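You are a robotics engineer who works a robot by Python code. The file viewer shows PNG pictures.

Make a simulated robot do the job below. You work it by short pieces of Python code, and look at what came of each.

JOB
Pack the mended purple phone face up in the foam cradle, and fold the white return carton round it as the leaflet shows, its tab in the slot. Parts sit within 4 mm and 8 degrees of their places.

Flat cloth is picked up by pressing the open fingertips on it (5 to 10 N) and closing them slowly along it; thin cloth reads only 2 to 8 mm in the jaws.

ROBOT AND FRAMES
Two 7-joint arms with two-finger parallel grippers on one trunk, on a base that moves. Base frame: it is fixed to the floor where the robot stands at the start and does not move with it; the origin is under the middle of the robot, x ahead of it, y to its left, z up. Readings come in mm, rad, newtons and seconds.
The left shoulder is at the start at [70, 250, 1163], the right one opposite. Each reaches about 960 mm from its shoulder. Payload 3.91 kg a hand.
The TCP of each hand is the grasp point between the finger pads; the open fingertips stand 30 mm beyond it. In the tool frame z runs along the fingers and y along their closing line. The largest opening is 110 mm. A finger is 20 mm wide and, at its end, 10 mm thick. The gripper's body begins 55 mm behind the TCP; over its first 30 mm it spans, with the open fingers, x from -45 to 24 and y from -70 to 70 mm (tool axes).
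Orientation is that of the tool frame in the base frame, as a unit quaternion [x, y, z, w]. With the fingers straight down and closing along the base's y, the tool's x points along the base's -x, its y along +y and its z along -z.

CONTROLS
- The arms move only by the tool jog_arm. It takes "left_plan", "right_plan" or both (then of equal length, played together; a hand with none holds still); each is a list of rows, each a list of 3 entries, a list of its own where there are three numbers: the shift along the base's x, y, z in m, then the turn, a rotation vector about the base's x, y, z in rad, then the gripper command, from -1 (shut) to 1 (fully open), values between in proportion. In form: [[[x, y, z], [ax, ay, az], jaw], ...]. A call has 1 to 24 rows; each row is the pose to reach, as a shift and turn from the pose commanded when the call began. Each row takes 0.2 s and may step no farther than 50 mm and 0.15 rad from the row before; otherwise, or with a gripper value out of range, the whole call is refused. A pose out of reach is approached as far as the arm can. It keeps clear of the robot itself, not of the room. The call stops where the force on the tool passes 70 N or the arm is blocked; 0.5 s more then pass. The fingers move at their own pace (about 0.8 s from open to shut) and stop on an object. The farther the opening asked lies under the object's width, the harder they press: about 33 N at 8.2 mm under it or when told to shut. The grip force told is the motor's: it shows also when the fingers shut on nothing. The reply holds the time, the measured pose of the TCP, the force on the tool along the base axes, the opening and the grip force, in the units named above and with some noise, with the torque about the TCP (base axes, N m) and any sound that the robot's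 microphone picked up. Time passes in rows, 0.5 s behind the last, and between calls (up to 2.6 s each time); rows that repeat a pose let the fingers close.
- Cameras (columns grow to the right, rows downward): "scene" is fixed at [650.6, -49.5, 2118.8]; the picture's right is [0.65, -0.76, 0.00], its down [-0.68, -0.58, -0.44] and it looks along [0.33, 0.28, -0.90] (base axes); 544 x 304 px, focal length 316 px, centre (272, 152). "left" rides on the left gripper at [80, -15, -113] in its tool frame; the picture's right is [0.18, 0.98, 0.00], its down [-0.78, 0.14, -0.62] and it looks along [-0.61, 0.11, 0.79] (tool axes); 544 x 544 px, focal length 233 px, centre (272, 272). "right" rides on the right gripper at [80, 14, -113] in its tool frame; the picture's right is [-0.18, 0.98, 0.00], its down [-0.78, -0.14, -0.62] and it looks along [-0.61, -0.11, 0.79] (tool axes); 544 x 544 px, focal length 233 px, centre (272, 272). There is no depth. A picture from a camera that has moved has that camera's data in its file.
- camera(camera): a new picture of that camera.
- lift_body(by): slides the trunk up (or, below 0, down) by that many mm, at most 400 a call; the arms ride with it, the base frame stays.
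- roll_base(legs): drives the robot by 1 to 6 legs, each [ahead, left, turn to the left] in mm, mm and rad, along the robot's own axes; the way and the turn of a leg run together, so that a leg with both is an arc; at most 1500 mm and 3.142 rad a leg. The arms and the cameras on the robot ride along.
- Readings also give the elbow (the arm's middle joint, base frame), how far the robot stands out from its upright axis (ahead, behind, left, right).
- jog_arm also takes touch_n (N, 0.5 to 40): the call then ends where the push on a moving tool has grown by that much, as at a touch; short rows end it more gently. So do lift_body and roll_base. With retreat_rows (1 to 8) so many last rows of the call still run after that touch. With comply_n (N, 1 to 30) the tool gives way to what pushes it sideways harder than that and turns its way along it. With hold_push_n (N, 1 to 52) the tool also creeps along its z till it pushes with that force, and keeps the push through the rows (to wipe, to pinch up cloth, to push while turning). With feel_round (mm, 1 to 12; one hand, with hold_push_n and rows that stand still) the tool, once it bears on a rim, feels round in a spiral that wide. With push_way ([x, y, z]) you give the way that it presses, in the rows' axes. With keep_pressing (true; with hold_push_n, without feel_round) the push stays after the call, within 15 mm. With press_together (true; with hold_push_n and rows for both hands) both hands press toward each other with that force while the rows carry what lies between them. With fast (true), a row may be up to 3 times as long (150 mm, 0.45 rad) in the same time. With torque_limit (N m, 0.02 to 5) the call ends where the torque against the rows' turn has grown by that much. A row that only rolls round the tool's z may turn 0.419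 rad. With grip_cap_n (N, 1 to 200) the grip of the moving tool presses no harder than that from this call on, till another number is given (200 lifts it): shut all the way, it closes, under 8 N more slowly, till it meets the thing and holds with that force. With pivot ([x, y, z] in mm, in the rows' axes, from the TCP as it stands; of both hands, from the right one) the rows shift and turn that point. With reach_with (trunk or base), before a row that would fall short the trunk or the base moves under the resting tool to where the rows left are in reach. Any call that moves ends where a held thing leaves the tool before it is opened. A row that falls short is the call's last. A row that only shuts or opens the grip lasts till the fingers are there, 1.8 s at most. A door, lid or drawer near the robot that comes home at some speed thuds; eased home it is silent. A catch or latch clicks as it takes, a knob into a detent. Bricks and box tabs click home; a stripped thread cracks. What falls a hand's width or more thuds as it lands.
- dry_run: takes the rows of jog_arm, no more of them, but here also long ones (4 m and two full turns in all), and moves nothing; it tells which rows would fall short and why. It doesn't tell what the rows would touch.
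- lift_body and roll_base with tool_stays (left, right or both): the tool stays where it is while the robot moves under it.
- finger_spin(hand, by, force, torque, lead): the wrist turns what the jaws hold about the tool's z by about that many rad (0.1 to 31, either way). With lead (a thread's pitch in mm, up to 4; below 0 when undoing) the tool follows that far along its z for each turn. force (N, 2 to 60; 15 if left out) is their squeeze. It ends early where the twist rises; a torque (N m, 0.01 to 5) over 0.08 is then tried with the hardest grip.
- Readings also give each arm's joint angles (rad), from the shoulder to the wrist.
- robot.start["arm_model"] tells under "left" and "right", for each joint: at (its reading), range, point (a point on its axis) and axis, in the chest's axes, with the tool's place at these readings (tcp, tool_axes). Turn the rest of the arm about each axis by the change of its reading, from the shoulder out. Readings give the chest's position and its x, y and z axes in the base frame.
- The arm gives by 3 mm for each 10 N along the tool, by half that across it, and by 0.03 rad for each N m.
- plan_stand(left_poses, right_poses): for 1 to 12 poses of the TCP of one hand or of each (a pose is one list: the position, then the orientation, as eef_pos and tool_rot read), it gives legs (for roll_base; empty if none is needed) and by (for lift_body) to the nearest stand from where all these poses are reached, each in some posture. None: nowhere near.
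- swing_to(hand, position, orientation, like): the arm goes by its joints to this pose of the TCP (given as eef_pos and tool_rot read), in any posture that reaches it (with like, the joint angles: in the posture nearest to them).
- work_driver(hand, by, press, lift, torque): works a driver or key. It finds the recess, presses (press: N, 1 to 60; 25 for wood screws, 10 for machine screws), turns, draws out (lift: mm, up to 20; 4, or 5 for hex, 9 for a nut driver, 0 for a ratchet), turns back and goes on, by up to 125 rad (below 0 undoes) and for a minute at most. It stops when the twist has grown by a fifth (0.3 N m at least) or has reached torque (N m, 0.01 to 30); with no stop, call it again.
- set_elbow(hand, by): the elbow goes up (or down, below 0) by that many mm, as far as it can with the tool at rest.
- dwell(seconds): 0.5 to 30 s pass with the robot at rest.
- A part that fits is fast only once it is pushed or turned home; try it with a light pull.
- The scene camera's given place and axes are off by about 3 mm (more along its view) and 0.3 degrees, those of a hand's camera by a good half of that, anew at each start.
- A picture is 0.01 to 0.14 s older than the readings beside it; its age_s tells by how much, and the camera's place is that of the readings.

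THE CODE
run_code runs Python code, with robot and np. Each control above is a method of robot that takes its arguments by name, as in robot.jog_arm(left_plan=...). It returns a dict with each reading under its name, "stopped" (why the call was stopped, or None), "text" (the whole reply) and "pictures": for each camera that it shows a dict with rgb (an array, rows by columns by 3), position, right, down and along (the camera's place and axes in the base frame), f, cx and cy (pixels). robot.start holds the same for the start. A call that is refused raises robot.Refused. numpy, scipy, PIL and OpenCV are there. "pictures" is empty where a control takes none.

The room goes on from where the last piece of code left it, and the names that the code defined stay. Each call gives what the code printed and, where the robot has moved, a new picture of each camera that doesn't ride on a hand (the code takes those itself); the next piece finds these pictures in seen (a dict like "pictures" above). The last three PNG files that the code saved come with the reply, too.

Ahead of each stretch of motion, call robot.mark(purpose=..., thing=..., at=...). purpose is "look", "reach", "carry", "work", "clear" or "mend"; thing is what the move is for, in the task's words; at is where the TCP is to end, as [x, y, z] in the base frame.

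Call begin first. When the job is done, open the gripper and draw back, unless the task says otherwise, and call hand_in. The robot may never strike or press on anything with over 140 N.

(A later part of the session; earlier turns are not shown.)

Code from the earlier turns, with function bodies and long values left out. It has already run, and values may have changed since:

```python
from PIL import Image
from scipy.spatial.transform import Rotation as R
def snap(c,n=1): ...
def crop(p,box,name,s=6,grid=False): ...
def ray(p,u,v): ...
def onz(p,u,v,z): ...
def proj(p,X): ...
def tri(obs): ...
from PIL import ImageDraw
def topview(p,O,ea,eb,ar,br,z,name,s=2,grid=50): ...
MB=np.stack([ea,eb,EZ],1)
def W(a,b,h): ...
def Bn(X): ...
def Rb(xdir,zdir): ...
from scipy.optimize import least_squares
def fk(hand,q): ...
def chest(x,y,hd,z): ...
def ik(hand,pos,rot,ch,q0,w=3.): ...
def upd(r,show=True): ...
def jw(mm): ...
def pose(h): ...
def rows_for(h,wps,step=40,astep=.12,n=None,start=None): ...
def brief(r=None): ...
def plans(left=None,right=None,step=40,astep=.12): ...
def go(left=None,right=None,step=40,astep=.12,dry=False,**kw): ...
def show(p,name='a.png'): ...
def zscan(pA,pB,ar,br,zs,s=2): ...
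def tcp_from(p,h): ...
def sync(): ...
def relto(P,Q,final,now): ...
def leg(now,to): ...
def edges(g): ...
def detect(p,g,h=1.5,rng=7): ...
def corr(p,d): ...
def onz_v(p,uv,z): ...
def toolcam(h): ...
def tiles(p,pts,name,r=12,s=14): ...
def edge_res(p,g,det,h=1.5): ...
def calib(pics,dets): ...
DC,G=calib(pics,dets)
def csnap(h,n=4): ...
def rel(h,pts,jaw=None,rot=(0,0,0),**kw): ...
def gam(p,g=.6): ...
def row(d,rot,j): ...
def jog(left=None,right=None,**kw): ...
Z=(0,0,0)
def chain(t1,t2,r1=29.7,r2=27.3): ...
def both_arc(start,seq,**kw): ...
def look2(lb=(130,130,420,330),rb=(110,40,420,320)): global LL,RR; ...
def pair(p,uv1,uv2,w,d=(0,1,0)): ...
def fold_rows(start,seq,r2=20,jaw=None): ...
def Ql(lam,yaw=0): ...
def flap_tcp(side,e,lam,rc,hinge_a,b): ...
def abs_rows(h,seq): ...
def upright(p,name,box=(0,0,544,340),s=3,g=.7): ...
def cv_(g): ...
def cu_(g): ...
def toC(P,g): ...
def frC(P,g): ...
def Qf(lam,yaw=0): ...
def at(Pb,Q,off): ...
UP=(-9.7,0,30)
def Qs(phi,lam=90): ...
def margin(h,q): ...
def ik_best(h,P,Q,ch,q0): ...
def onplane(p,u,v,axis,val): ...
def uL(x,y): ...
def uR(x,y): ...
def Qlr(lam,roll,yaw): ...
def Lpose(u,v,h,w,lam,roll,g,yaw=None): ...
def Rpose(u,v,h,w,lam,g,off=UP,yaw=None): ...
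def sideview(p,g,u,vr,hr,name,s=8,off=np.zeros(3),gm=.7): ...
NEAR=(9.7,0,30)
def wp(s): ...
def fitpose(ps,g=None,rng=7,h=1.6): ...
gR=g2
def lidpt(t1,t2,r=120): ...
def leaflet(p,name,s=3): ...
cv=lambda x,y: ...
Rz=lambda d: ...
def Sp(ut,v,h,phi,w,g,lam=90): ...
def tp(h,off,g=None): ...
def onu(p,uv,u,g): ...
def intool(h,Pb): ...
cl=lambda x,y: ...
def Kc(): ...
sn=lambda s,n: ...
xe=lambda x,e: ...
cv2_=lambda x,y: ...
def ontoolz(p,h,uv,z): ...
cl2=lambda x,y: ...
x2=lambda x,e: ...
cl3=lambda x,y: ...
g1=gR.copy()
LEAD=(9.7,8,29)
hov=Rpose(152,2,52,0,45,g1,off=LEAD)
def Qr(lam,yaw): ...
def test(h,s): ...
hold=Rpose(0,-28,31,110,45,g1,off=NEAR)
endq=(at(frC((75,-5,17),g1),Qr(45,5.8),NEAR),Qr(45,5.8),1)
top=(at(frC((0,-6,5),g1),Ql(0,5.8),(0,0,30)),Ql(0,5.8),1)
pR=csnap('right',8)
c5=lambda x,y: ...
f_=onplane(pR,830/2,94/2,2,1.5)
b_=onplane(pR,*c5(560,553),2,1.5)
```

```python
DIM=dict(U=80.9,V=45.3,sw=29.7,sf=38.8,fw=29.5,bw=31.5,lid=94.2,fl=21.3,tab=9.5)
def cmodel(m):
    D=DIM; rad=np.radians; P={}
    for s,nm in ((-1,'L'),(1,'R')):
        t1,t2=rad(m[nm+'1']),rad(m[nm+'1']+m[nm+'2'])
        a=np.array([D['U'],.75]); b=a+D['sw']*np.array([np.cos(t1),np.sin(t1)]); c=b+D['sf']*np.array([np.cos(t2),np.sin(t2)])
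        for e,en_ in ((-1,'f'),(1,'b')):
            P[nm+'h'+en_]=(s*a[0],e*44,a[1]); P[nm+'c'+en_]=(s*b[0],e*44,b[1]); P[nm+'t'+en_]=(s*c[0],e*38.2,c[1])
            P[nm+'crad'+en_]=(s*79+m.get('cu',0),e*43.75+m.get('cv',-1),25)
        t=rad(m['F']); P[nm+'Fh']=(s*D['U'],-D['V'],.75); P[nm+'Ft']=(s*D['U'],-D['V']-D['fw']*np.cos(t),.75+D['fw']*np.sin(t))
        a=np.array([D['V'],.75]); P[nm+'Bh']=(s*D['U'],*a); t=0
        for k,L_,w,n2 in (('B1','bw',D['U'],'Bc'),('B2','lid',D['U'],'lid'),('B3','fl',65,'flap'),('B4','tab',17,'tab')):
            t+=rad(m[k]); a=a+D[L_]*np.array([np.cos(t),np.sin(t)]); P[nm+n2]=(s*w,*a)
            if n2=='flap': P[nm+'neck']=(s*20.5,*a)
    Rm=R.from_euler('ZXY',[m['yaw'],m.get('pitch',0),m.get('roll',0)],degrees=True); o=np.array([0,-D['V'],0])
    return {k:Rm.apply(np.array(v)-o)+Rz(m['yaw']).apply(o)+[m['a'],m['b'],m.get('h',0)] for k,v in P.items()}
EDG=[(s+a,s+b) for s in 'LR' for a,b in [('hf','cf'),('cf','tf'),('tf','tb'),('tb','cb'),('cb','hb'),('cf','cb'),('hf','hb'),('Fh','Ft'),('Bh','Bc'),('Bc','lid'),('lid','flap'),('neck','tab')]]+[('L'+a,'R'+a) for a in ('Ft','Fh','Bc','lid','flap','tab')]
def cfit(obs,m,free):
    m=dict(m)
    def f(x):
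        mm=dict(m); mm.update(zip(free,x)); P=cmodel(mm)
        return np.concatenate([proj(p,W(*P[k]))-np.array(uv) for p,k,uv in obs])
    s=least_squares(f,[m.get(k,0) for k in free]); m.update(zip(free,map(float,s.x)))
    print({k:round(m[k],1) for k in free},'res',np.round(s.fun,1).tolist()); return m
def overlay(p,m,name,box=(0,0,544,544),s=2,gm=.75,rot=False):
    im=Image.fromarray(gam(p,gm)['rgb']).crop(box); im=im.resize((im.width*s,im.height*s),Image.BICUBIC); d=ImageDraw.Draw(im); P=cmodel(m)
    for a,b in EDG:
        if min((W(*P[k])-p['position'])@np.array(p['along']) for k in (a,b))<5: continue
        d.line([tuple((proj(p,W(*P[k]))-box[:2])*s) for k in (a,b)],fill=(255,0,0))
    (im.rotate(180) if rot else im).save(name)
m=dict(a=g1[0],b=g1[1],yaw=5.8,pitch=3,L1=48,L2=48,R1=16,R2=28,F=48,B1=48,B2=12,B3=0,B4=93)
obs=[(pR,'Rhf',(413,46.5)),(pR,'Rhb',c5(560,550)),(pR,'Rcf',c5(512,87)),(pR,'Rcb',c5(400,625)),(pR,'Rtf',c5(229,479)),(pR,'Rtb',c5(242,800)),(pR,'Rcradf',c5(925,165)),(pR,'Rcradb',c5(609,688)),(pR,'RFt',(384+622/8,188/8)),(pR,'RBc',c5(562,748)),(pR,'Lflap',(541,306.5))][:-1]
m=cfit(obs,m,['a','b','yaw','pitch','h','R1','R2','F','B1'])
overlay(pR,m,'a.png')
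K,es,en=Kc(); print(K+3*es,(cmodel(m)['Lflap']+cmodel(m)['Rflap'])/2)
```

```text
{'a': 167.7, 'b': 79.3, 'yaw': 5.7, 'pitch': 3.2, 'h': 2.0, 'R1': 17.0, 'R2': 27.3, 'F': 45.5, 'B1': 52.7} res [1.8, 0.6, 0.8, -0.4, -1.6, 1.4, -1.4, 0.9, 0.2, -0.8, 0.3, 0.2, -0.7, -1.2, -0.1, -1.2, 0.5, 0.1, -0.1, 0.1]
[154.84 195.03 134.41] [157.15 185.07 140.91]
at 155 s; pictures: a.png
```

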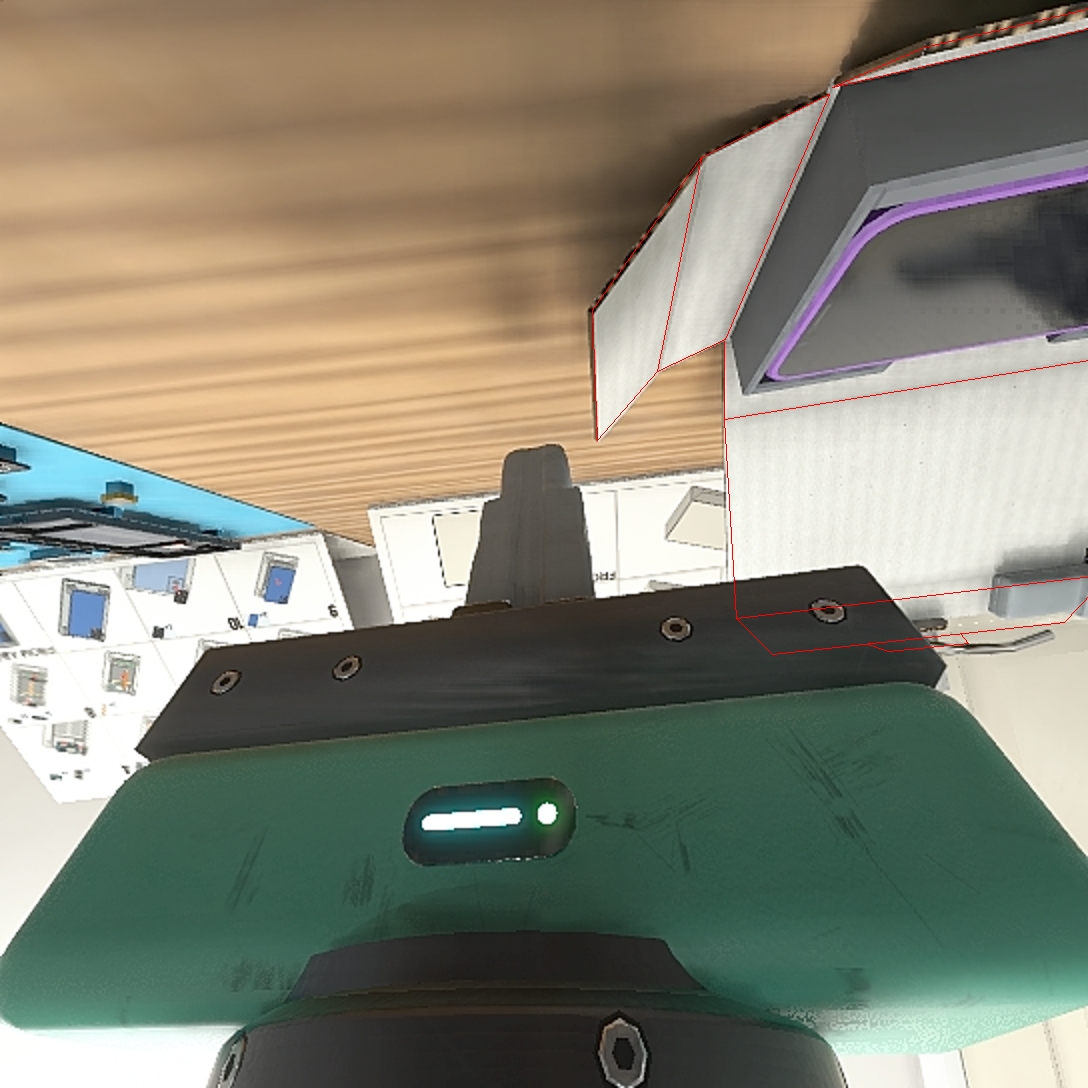

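```python
gnow=G.copy(); gnow[:3]=[167.2,77,np.radians(5.7)]
print('tips now',tp('left',(0,0,30),gnow)); ut=tp('left',(0,0,30),gnow)[0]
def gmix(t): q=G.copy(); q[:3]=gnow[:3]+(G[:3]-gnow[:3])*t; return q
seqL=[Sp(ut,117,117,64,0,gmix(0)),Sp(ut,124,111,62,0,gmix(0)),Sp(ut,132,104,60,0,gmix(0)),Sp(ut,140,97,57.5,0,gmix(0)),Sp(ut,145,92,55,0,gmix(.12)),Sp(ut,146,91,55,0,gmix(.35)),Sp(ut,146,91,55,0,gmix(.6)),Sp(ut,146,91,55,0,gmix(.8)),Sp(ut,146,91,55,0,gmix(.93)),Sp(ut,146,91,55,0,gmix(1))]
RO=np.array([.5,2,2.3])
seqR=[Rpose(153,2,50-1.4*(i+1),0,45,gmix((i+1)/10),off=LEAD) for i in range(10)]
rl,rr=abs_rows('left',seqL),abs_rows('right',seqR)
t=robot.dry_run(left_plan=rl,right_plan=rr)['text']; print(t)
s=seqL[-1]; print([(s[0]+MB.T@s[1].apply(o)).round(0).tolist() for o in [(24,70,-55),(35,90,-85),(80,-15,-113)]])
if t.startswith('every'):
    robot.mark(purpose='mend',thing='return carton',at=W(*seqL[-1][0]).tolist())
    r=jog(rl,rr)
    pL=csnap('left',6); pR=csnap('right',8); sync(); brief()
    m.update(a=171.3,b=104.6,yaw=0,pitch=0,B1=35,B2=8,B3=12)
    overlay(pR,m,'a.png',(250,0,544,330),4); crop(gam(pR,.8),(250,0,544,270),'b.png',5,grid=20); show(gam(pL,.7),'c.png')
```

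```text
tips now [-41.17 112.66 121.74]
every row is in reach
[[45.0, 292.0, 31.0], [15.0, 302.0, 11.0], [-13.0, 191.0, 34.0]]
t 157.0 stopped: None
left B [ 97.87 252.4   90.4 ] x [-0.004, -0.578, -0.816] z [1.0, 0.001, -0.005] F [-0.23 -0.67 -0.2 ] w 1.3 gf 33.2 q [ 0.67  0.54 -0.69  1.29  2.33 -1.16 -0.93]
right B [331.23  93.78  63.9 ] x [0.002, -0.709, -0.705] z [0.001, 0.705, -0.709] F [-0.32 -0.71  0.7 ] w 0.0 gf 26.0 q [ 1.7   0.46 -2.25  2.27 -2.68  1.37 -1.  ]
left joints allow a turn about the tool's z of : [2.269, -4.189]
right joints allow a turn about the tool's z of : [4.538, -2.269]
t 157.0 stopped: None
left B [ 99.03 250.12  91.29] x [-0.005, -0.578, -0.816] z [1.0, -0.001, -0.006] F [-0.23 -0.67 -0.2 ] w 1.3 gf 33.2 q [ 0.67  0.54 -0.69  1.29  2.33 -1.16 -0.93]
right B [330.72  94.71  66.19] x [-0.001, -0.711, -0.703] z [0.001, 0.703, -0.711] F [-0.32 -0.71  0.7 ] w 0.0 gf 26.0 q [ 1.7   0.46 -2.25  2.27 -2.68  1.37 -1.  ]
at 157 s; pictures: scene, a.png, b.png, c.png
```

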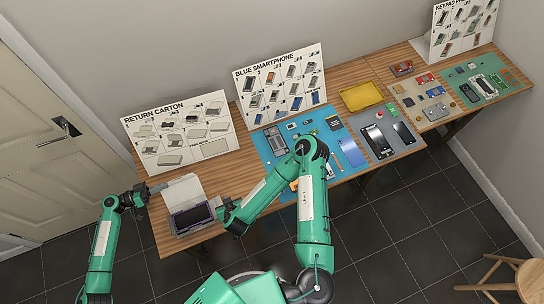

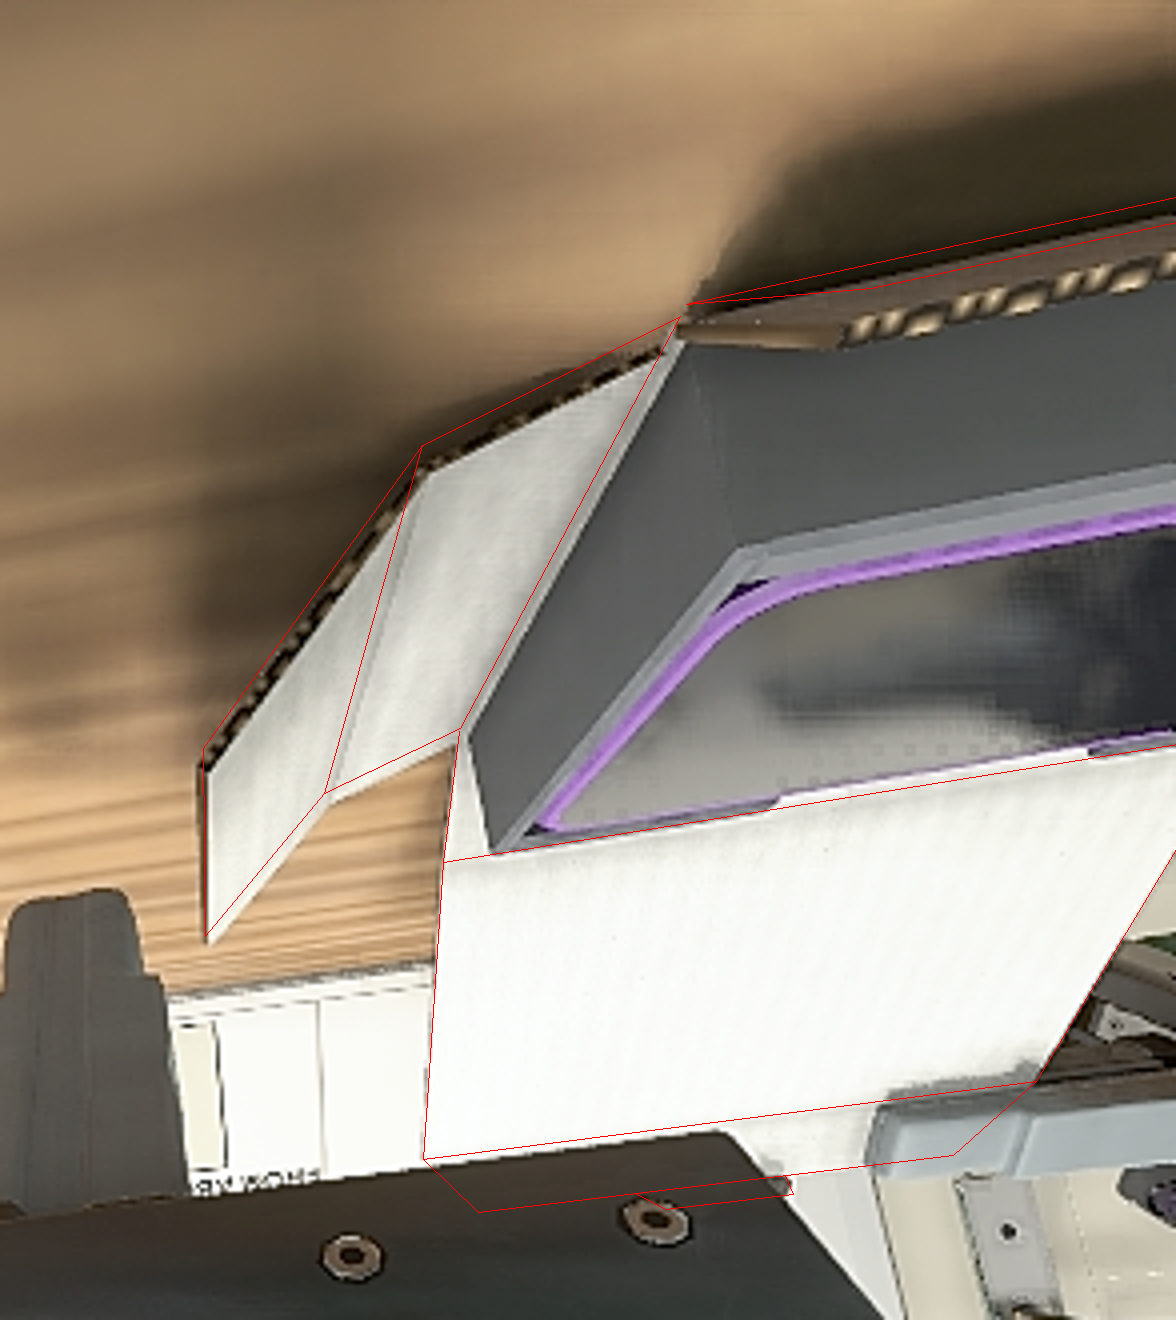

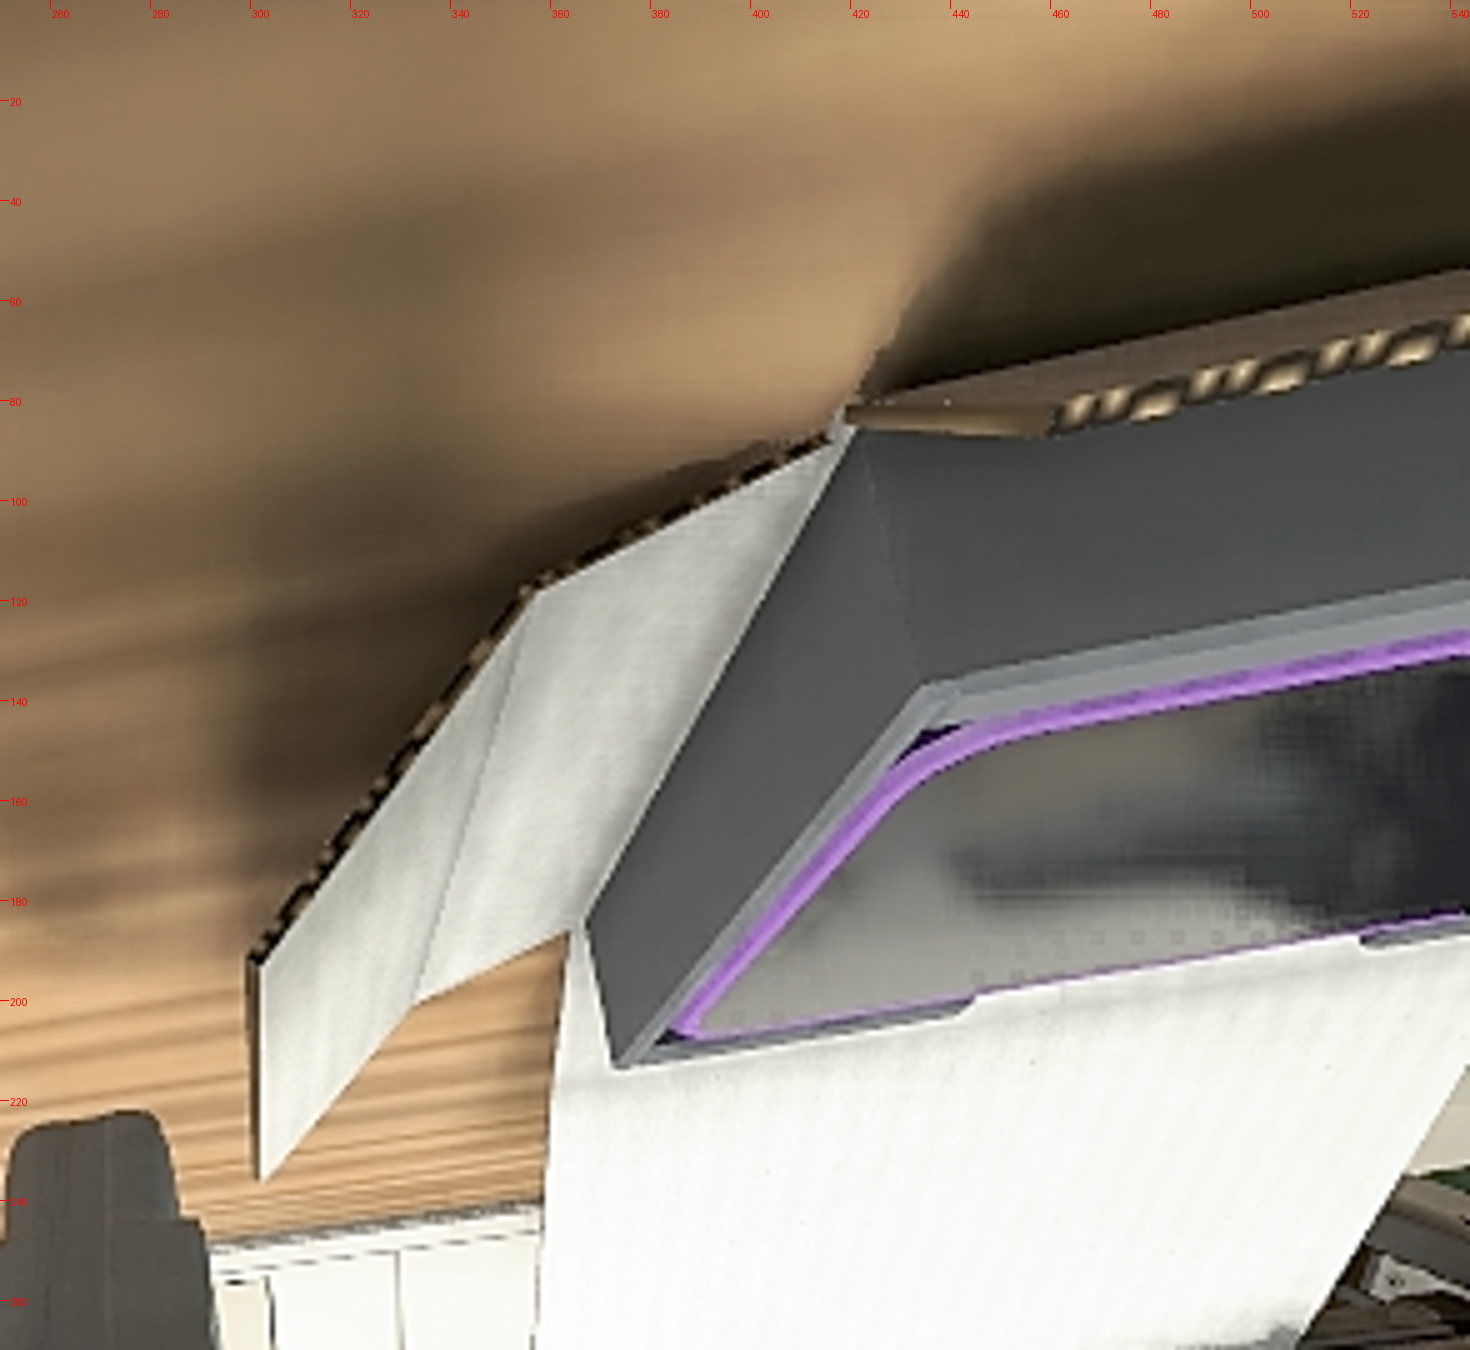

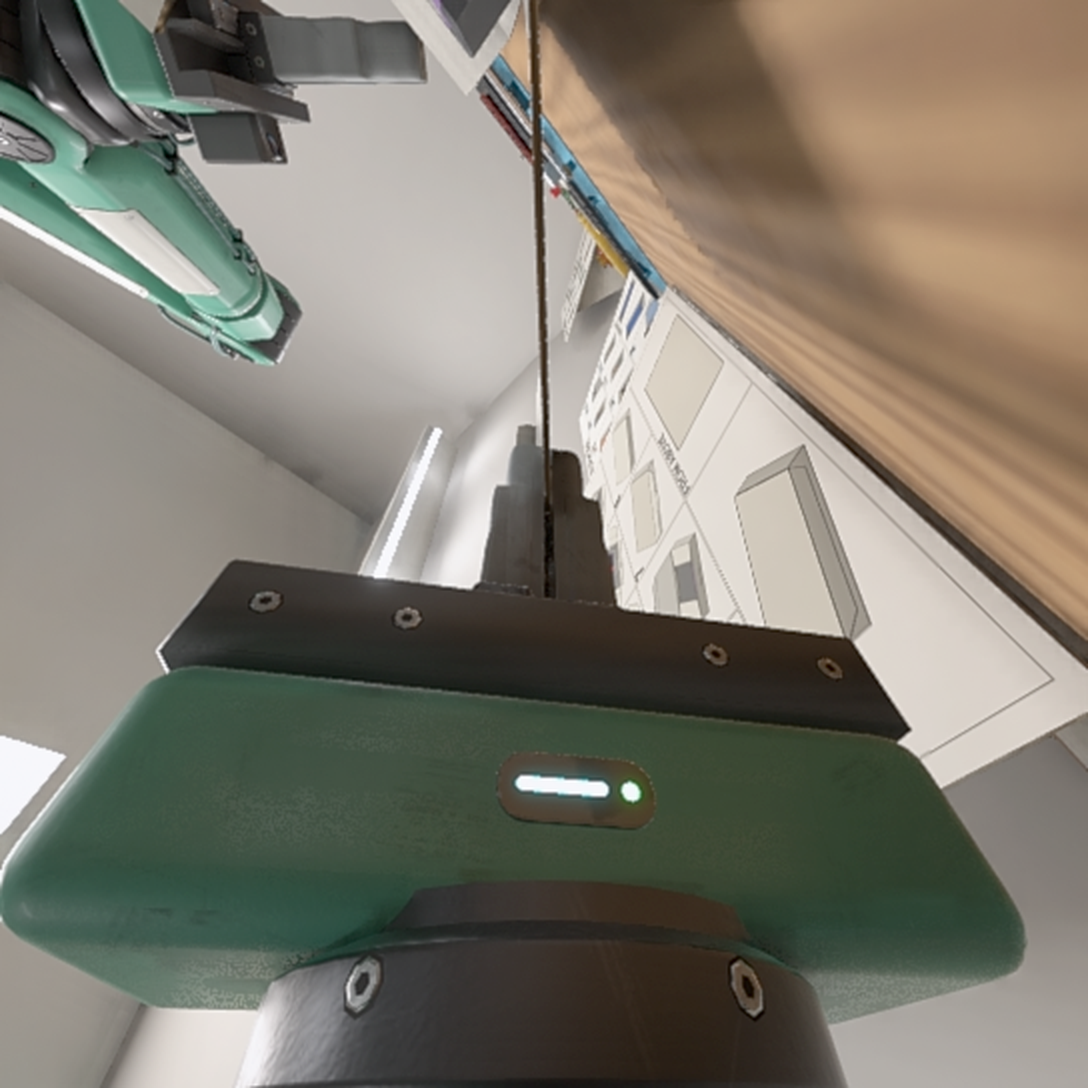

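```python
c5=lambda x,y:(250+x/5,y/5)
obs=[(pR,'Rhf',c5(828,437)),(pR,'Rhb',c5(568,928)),(pR,'Rcf',c5(533,585)),(pR,'Rcb',c5(411,1002)),(pR,'Rtf',c5(255,960)),(pR,'Rtb',c5(259,1179)),(pR,'Rcradf',c5(920,686)),(pR,'Rcradb',c5(613,1068)),(pR,'RFt',c5(1053,419))]
m=cfit(obs,m,['a','b','yaw','pitch','h','R1','R2','F'])
g=G.copy(); g[:3]=[m['a']-RO[0],m['b']-RO[1],np.radians(m['yaw'])]
print('lead',tp('right',LEAD,g)-RO)
def side_pt(t1,t2,r,off=1.5):
    w=np.radians(t1+t2); c=chain(t1,t2,29.7,r); return 80.9+c[0]+off*np.sin(w), .75+c[1]-off*np.cos(w)
for t1,t2 in [(17,27),(27,34),(35,40),(43,46),(60,48),(76,50),(88,56),(90,70),(90,82),(90,90)]: print(t1,t2,np.round(side_pt(t1,t2,38.8,0),1),np.round(side_pt(t1,t2,28),1))
```

```text
{'a': 170.9, 'b': 109.0, 'yaw': -0.1, 'pitch': 0.2, 'h': 2.4, 'R1': 16.5, 'R2': 27.6, 'F': 45.3} res [1.1, 1.0, 0.8, -0.2, -2.1, 1.7, -1.5, 0.7, 0.6, -0.8, -0.1, 0.1, 0.1, -1.8, 0.1, -1.1, 0.5, 0.1]
lead [151.81  -0.46  36.45]
17 27 [137.2  36.4] [130.5  27.8]
27 34 [126.2  48.2] [122.2  38. ]
35 40 [115.3  55.3] [113.9  44.4]
43 46 [103.3  59.8] [104.6  49. ]
60 48 [83.8 63.4] [88.5 53.6]
76 50 [65.3 61. ] [72.8 53.1]
88 56 [50.5 53.2] [60.2 48.1]
90 70 [44.4 43.7] [55.1 41.4]
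90 82 [42.5 35.8] [53.4 35.8]
90 90 [42.1 30.4] [52.9 32. ]
at 157 s; pictures: none, as the robot has not moved
```

```python
path=[(146,-2,29),(140,-4,26),(134,-6,31),(127,-8,38),(117,-10,45),(105,-12,49.5),(89,-15,54),(73,-18,53.8),(60,-21,49),(54,-23,42.5),(51,-25,36.5),(50,-26,32),(50,-26,29.5),(50,-26,28),(50,-26,28),(50,-26,28),(50,-26,28)]
seqR=[Rpose(u,v,h,0,45,g,off=LEAD) for u,v,h in path]
robot.mark(purpose='work',thing="carton's right side flap",at=W(*seqR[-1][0]).tolist())
r=jog(None,abs_rows('right',seqR))
pR=csnap('right',8); sync(); print('lead',tp('right',LEAD,g)-RO)
m.update(R1=90,R2=93)
overlay(pR,m,'a.png',(150,40,544,330),3,rot=True); upright(pR,'b.png',(150,40,544,330),3)
```

```text
t 160.5 stopped: None
left B [ 97.64 251.95  90.6 ] x [-0.005, -0.578, -0.816] z [1.0, -0.0, -0.006] F [0.19 0.76 1.5 ] w 1.3 gf 33.4 q [ 0.67  0.54 -0.69  1.29  2.33 -1.16 -0.93]
right B [229.59  67.82  58.2 ] x [0.0, -0.699, -0.715] z [0.003, 0.715, -0.699] F [ 0.07 -1.97 10.6 ] w 0.0 gf 25.8 q [ 1.6   0.18 -2.14  2.17 -2.58  1.55 -0.92]
left_mean force : [0.56, 0.94, 1.71]
right_mean force : [0.62, -1.29, 10.13]
right joints allow a turn about the tool's z of : [4.363, -2.618]
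lead [ 50.12 -28.12  29.93]
at 161 s; pictures: scene, a.png, b.png
```

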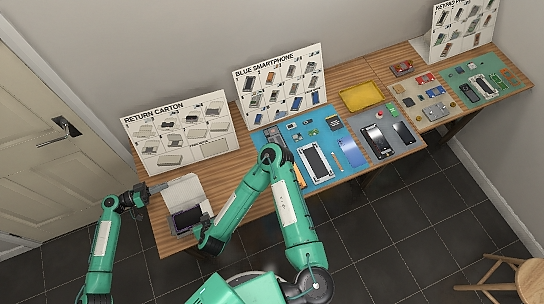

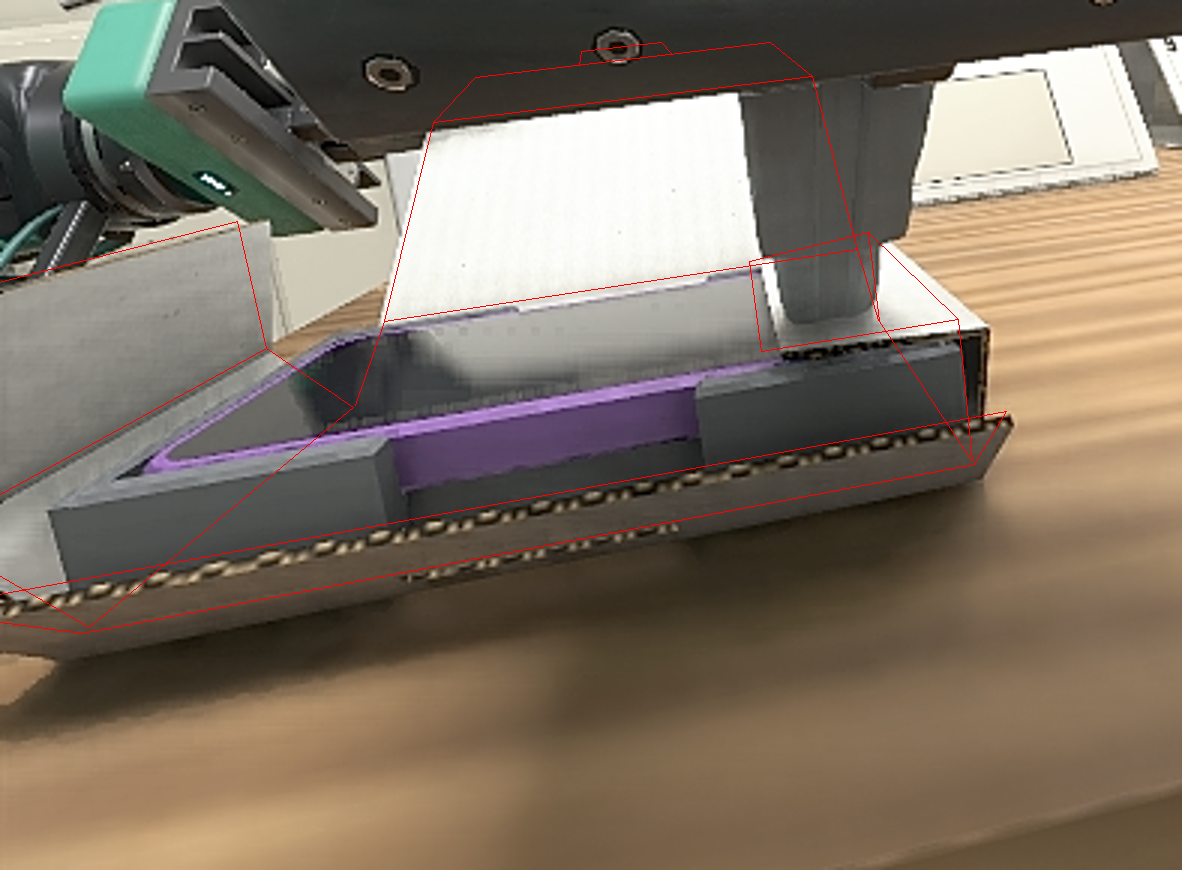

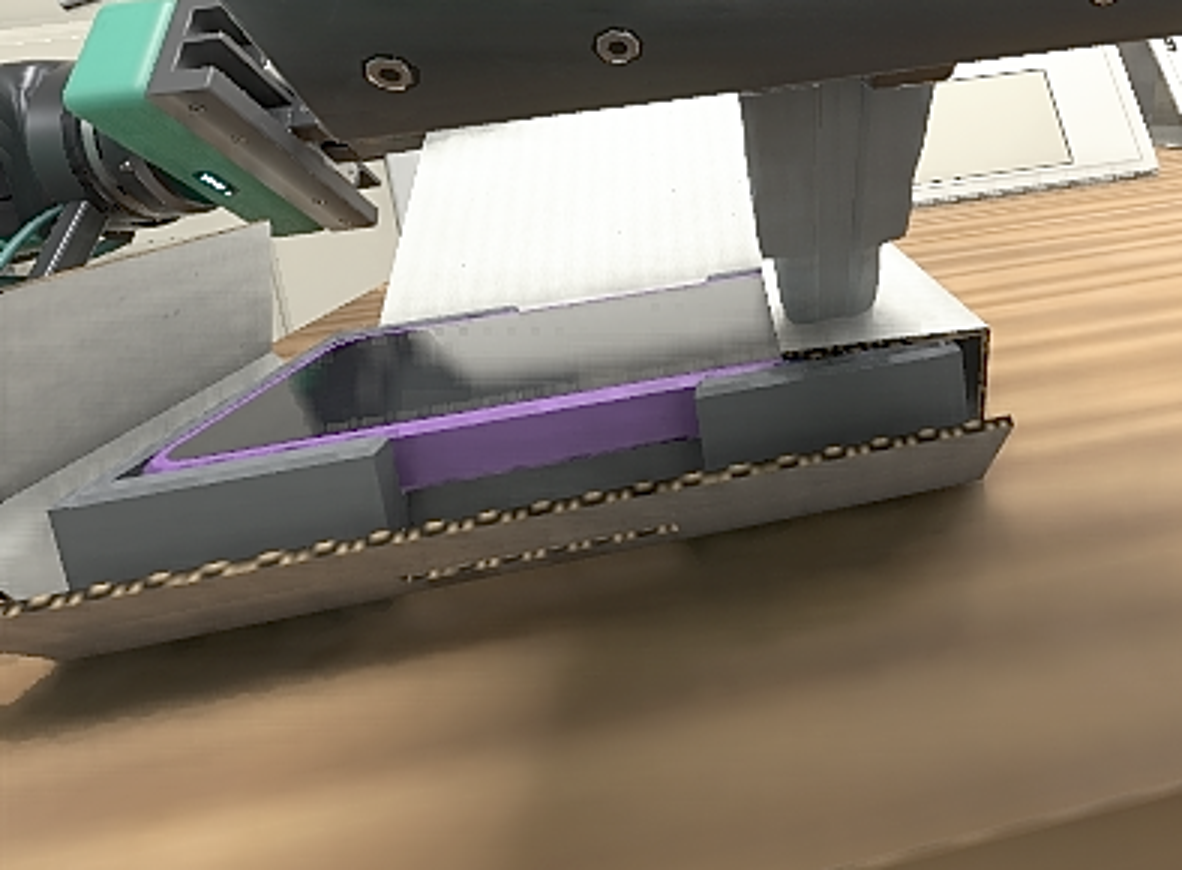

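```python
u3=lambda x,y:(544-x/3,330-y/3)
obs=[(pR,'Rcf',u3(987,331)),(pR,'Rtf',u3(781,357)),(pR,'Rcb',u3(892,244)),(pR,'Rcradf',u3(960,346)),(pR,'Lcradf',u3(50,511)),(pR,'RFt',u3(1011,421)),(pR,'RFh',u3(979,476)),(pR,'LFh',u3(66,655)),(pR,'Ltb',u3(266,222)),(pR,'Lcb',u3(274,355))]
m=cfit(obs,m,['a','b','yaw','h','roll','R1','R2','F','L1','L2'])
m2=cfit(obs,dict(m,roll=0,pitch=0),['a','b','yaw','h','R1','R2','F','L1','L2'])
print(tp('right',LEAD), tp('left',(0,0,30)))
overlay(pR,m2,'a.png',(150,40,544,330),3,rot=True)
```

```text
{'a': 171.3, 'b': 105.5, 'yaw': -1.0, 'h': 1.8, 'roll': -0.5, 'R1': 81.2, 'R2': 101.2, 'F': 46.8, 'L1': 51.7, 'L2': 54.0} res [0.1, 1.8, -0.8, 0.2, 1.2, 3.3, 0.7, -4.1, 0.9, -1.7, -0.0, 0.0, -0.8, -0.4, -1.5, 1.5, 0.0, -0.4, 1.1, 1.6]
{'a': 171.1, 'b': 105.9, 'yaw': -0.4, 'h': 1.5, 'R1': 81.4, 'R2': 100.6, 'F': 47.0, 'L1': 52.2, 'L2': 53.7} res [0.2, 1.2, -1.3, 0.2, 1.9, 2.3, 0.5, -4.5, 0.6, -1.0, -0.4, 0.1, -0.7, -0.6, -1.2, 1.8, -0.0, 0.0, 1.9, 1.9]
[220.99  80.75  32.23] [128.78 249.74  91.41]
at 161 s; pictures: a.png
```

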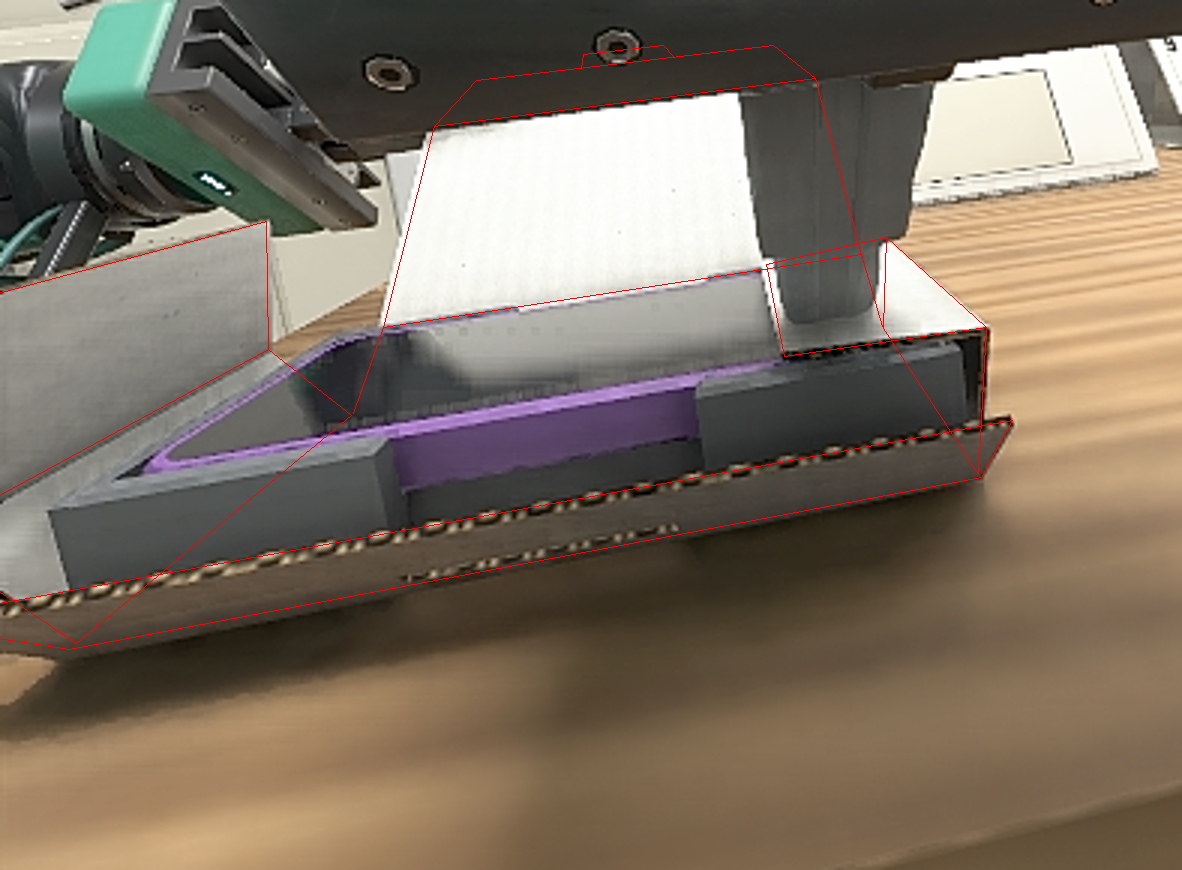

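```python
m=m2; RO=np.array([.5,1.5,2.])
g=G.copy(); g[:3]=[m['a']-RO[0],m['b']-RO[1],np.radians(m['yaw'])]
def lsweep(t1,t2,rc,v,lam=55):
    n=9.7*abs(np.sin(np.radians(t1+t2-(180-lam))))+.8
    u,h=side_pt(t1,t2,rc,n); return Sp(-u,v,h,90,0,g,lam)
t0=tp('left',(0,0,30),g); print(t0)
seqL=[Sp(t0[0]-1,t0[1],t0[2],55,14,g),Sp(-54,t0[1],t0[2]+1,55,36,g),Sp(-76,t0[1],t0[2]+2,56,40,g,89),Sp(-98,t0[1]-3,t0[2]+2,59,40,g,86),
      Sp(-108,122,88,65,30,g,81),Sp(-112,98,80,71,18,g,76),Sp(-114,73,71,77,6,g,71),Sp(-114,50,62,82,0,g,65),Sp(-111,30,54,87,0,g,59),Sp(-105,21,50,90,0,g,55)]
seqL+=[lsweep(*a,19) for a in [(54,55,24),(64,60,24),(75,67,25),(84,73,27),(90,79,30),(92,84,32),(92,88,33),(92,90,33),(92,90,33),(92,90,33),(92,90,33)]]
for s in seqL[9:18]: print(toC(s[0]+MB.T@s[1].apply(NEAR),g).round(1),toC(s[0]+MB.T@s[1].apply(UP),g).round(1))
rl=[row(Z,Z,jw(12))]+abs_rows('left',seqL[1:])
t=robot.dry_run(left_plan=rl)['text']; print(len(rl),t)
if t.startswith('every'):
    robot.mark(purpose='work',thing="carton's left side flap",at=W(*seqL[-1][0]).tolist())
    r=jog(rl)
    pR=csnap('right',8); pL=csnap('left',6); sync(); print(tp('left',NEAR,g),tp('right',LEAD,g)-RO)
    m.update(L1=90,L2=92,B1=27,B2=4,B3=0)
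    overlay(pR,m,'a.png',(150,40,544,330),3,rot=True); overlay(pL,m,'b.png',(60,80,544,330),3,rot=True)
```

```text
[-42.89 145.01  91.41]
[-110.6   21.    42.1] [-99.4  21.   57.9]
[-99.4  19.   40.7] [-88.3  19.   56.5]
[-86.9  19.   39.9] [-75.7  19.   55.8]
[-76.7  19.   39.7] [-65.6  19.   55.6]
[-67.   19.   38.4] [-55.9  19.   54.3]
[-58.5  19.   35.6] [-47.3  19.   51.5]
[-54.1  19.   33. ] [-43.   19.   48.9]
[-52.4  19.   31.2] [-41.3  19.   47.1]
[-52.1  19.   30.3] [-41.   19.   46.2]
21 every row is in reach
t 165.1 stopped: None
left B [ 98.25 124.31  55.2 ] x [-0.569, 0.004, -0.822] z [0.822, -0.005, -0.569] F [-0.09  0.18  1.6 ] w 0.1 gf 26.0 q [ 0.61  0.8  -0.83  1.85  1.72 -1.03 -0.96]
right B [229.27  67.78  58.3 ] x [0.001, -0.7, -0.714] z [0.002, 0.714, -0.7] F [ 0.89 -0.9   9.3 ] w 0.0 gf 25.6 q [ 1.6   0.18 -2.14  2.17 -2.58  1.54 -0.92]
left_mean force : [0.26, -0.15, 1.58]
right_mean force : [0.34, -1.34, 9.43]
left joints allow a turn about the tool's z of : [1.92, -4.014]
[-51.16  18.72  30.45] [ 49.69 -24.97  30.32]
at 165 s; pictures: scene, a.png, b.png
```

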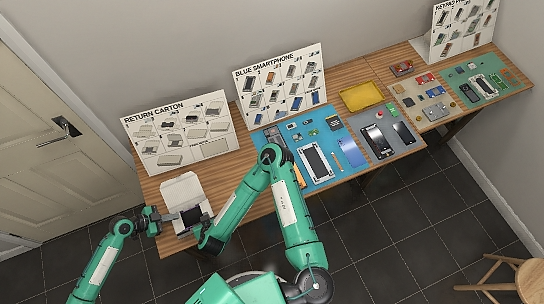

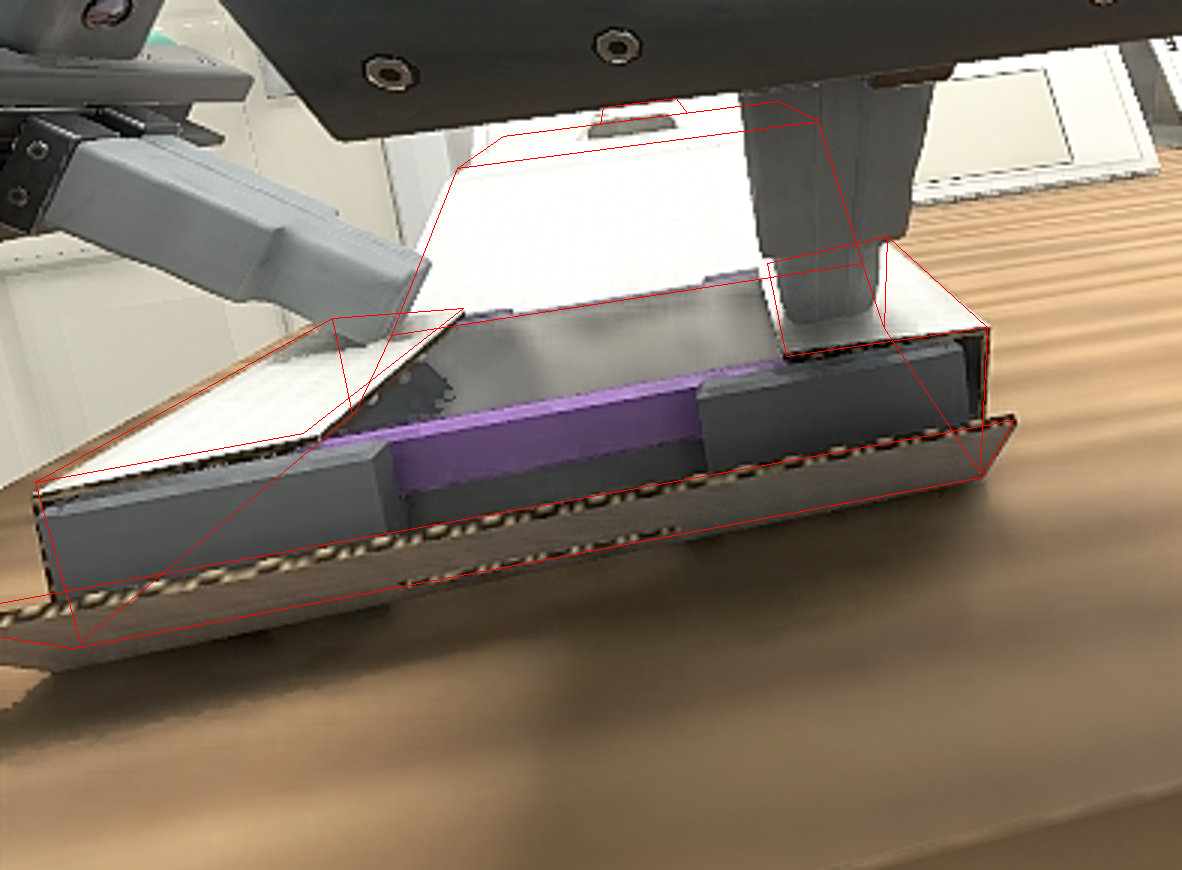

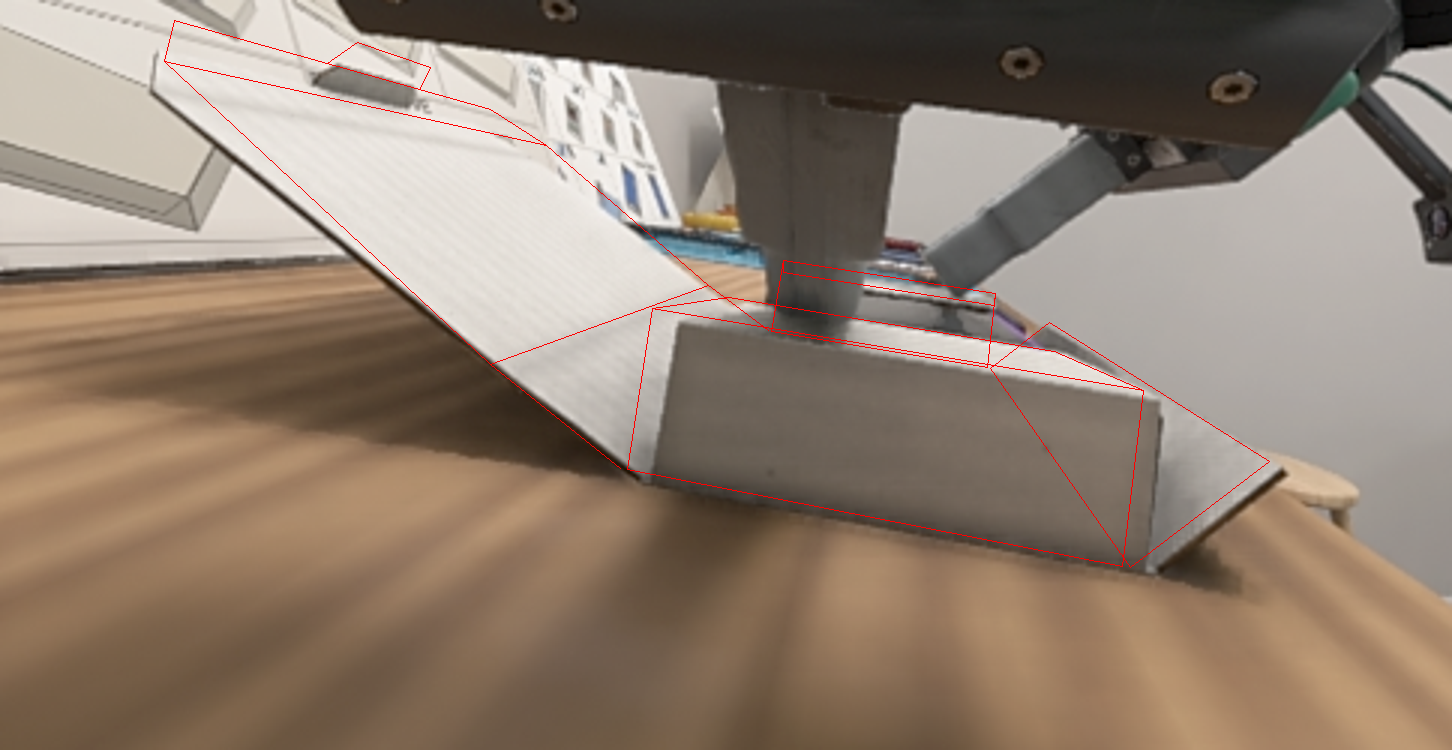

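```python
P,Q=pose('right'); du=-(tp('right',(0,0,0),g)[0]-RO[0])
cu=np.array(cu_(g))
rr=[row((0,0,5),Z,jw(0)),row((0,0,8),Z,jw(14))]
rr[1]=row(cu*du*14/110*.5+[0,0,8],Z,jw(14))
for w in (30,46,62,78,94,110): rr.append(row(cu*du*(w-8)/110+[0,0,8],Z,jw(w)))
rr+=[row(cu*du+[0,0,hh],Z,1) for hh in (7,4,1.8,.6,.6,.6,.6)]
t=robot.dry_run(right_plan=rr)['text']; print(du,t)
if t.startswith('every'):
    robot.mark(purpose='work',thing="carton's side flaps",at=(P+MB@(cu*du)).tolist())
    r=jog(None,rr)
    pR=csnap('right',8); pL=csnap('left',6); sync(); print(tp('left',NEAR,g),tp('right',(9.7,58,29),g)-RO,tp('right',(9.7,-58,29),g)-RO)
    upright(pR,'a.png',(60,40,544,330),3); upright(pL,'b.png',(60,80,544,330),3)
```

```text
-57.72401923495591 every row is in reach
t 168.2 stopped: None
left B [ 98.16 124.04  55.5 ] x [-0.567, 0.005, -0.823] z [0.823, -0.005, -0.567] F [-0.14 -0.4   2.4 ] w 0.1 gf 26.1 q [ 0.61  0.8  -0.83  1.86  1.72 -1.03 -0.97]
right B [168.98  67.2   58.6 ] x [-0.002, -0.704, -0.71] z [0.004, 0.71, -0.704] F [-0.99 -0.26  5.  ] w 110.2 gf 0.0 q [ 1.58  0.05 -2.07  2.05 -2.5   1.56 -0.93]
left_mean force : [0.02, -0.45, 3.46]
right_mean force : [-1.02, 0.91, 5.36]
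right joints allow a turn about the tool's z of : [4.363, -2.094]
[-53.23  18.6   30.58] [-59.63 -22.12  31.87] [ 56.37 -21.58  31.79]
at 168 s; pictures: scene, a.png, b.png
```

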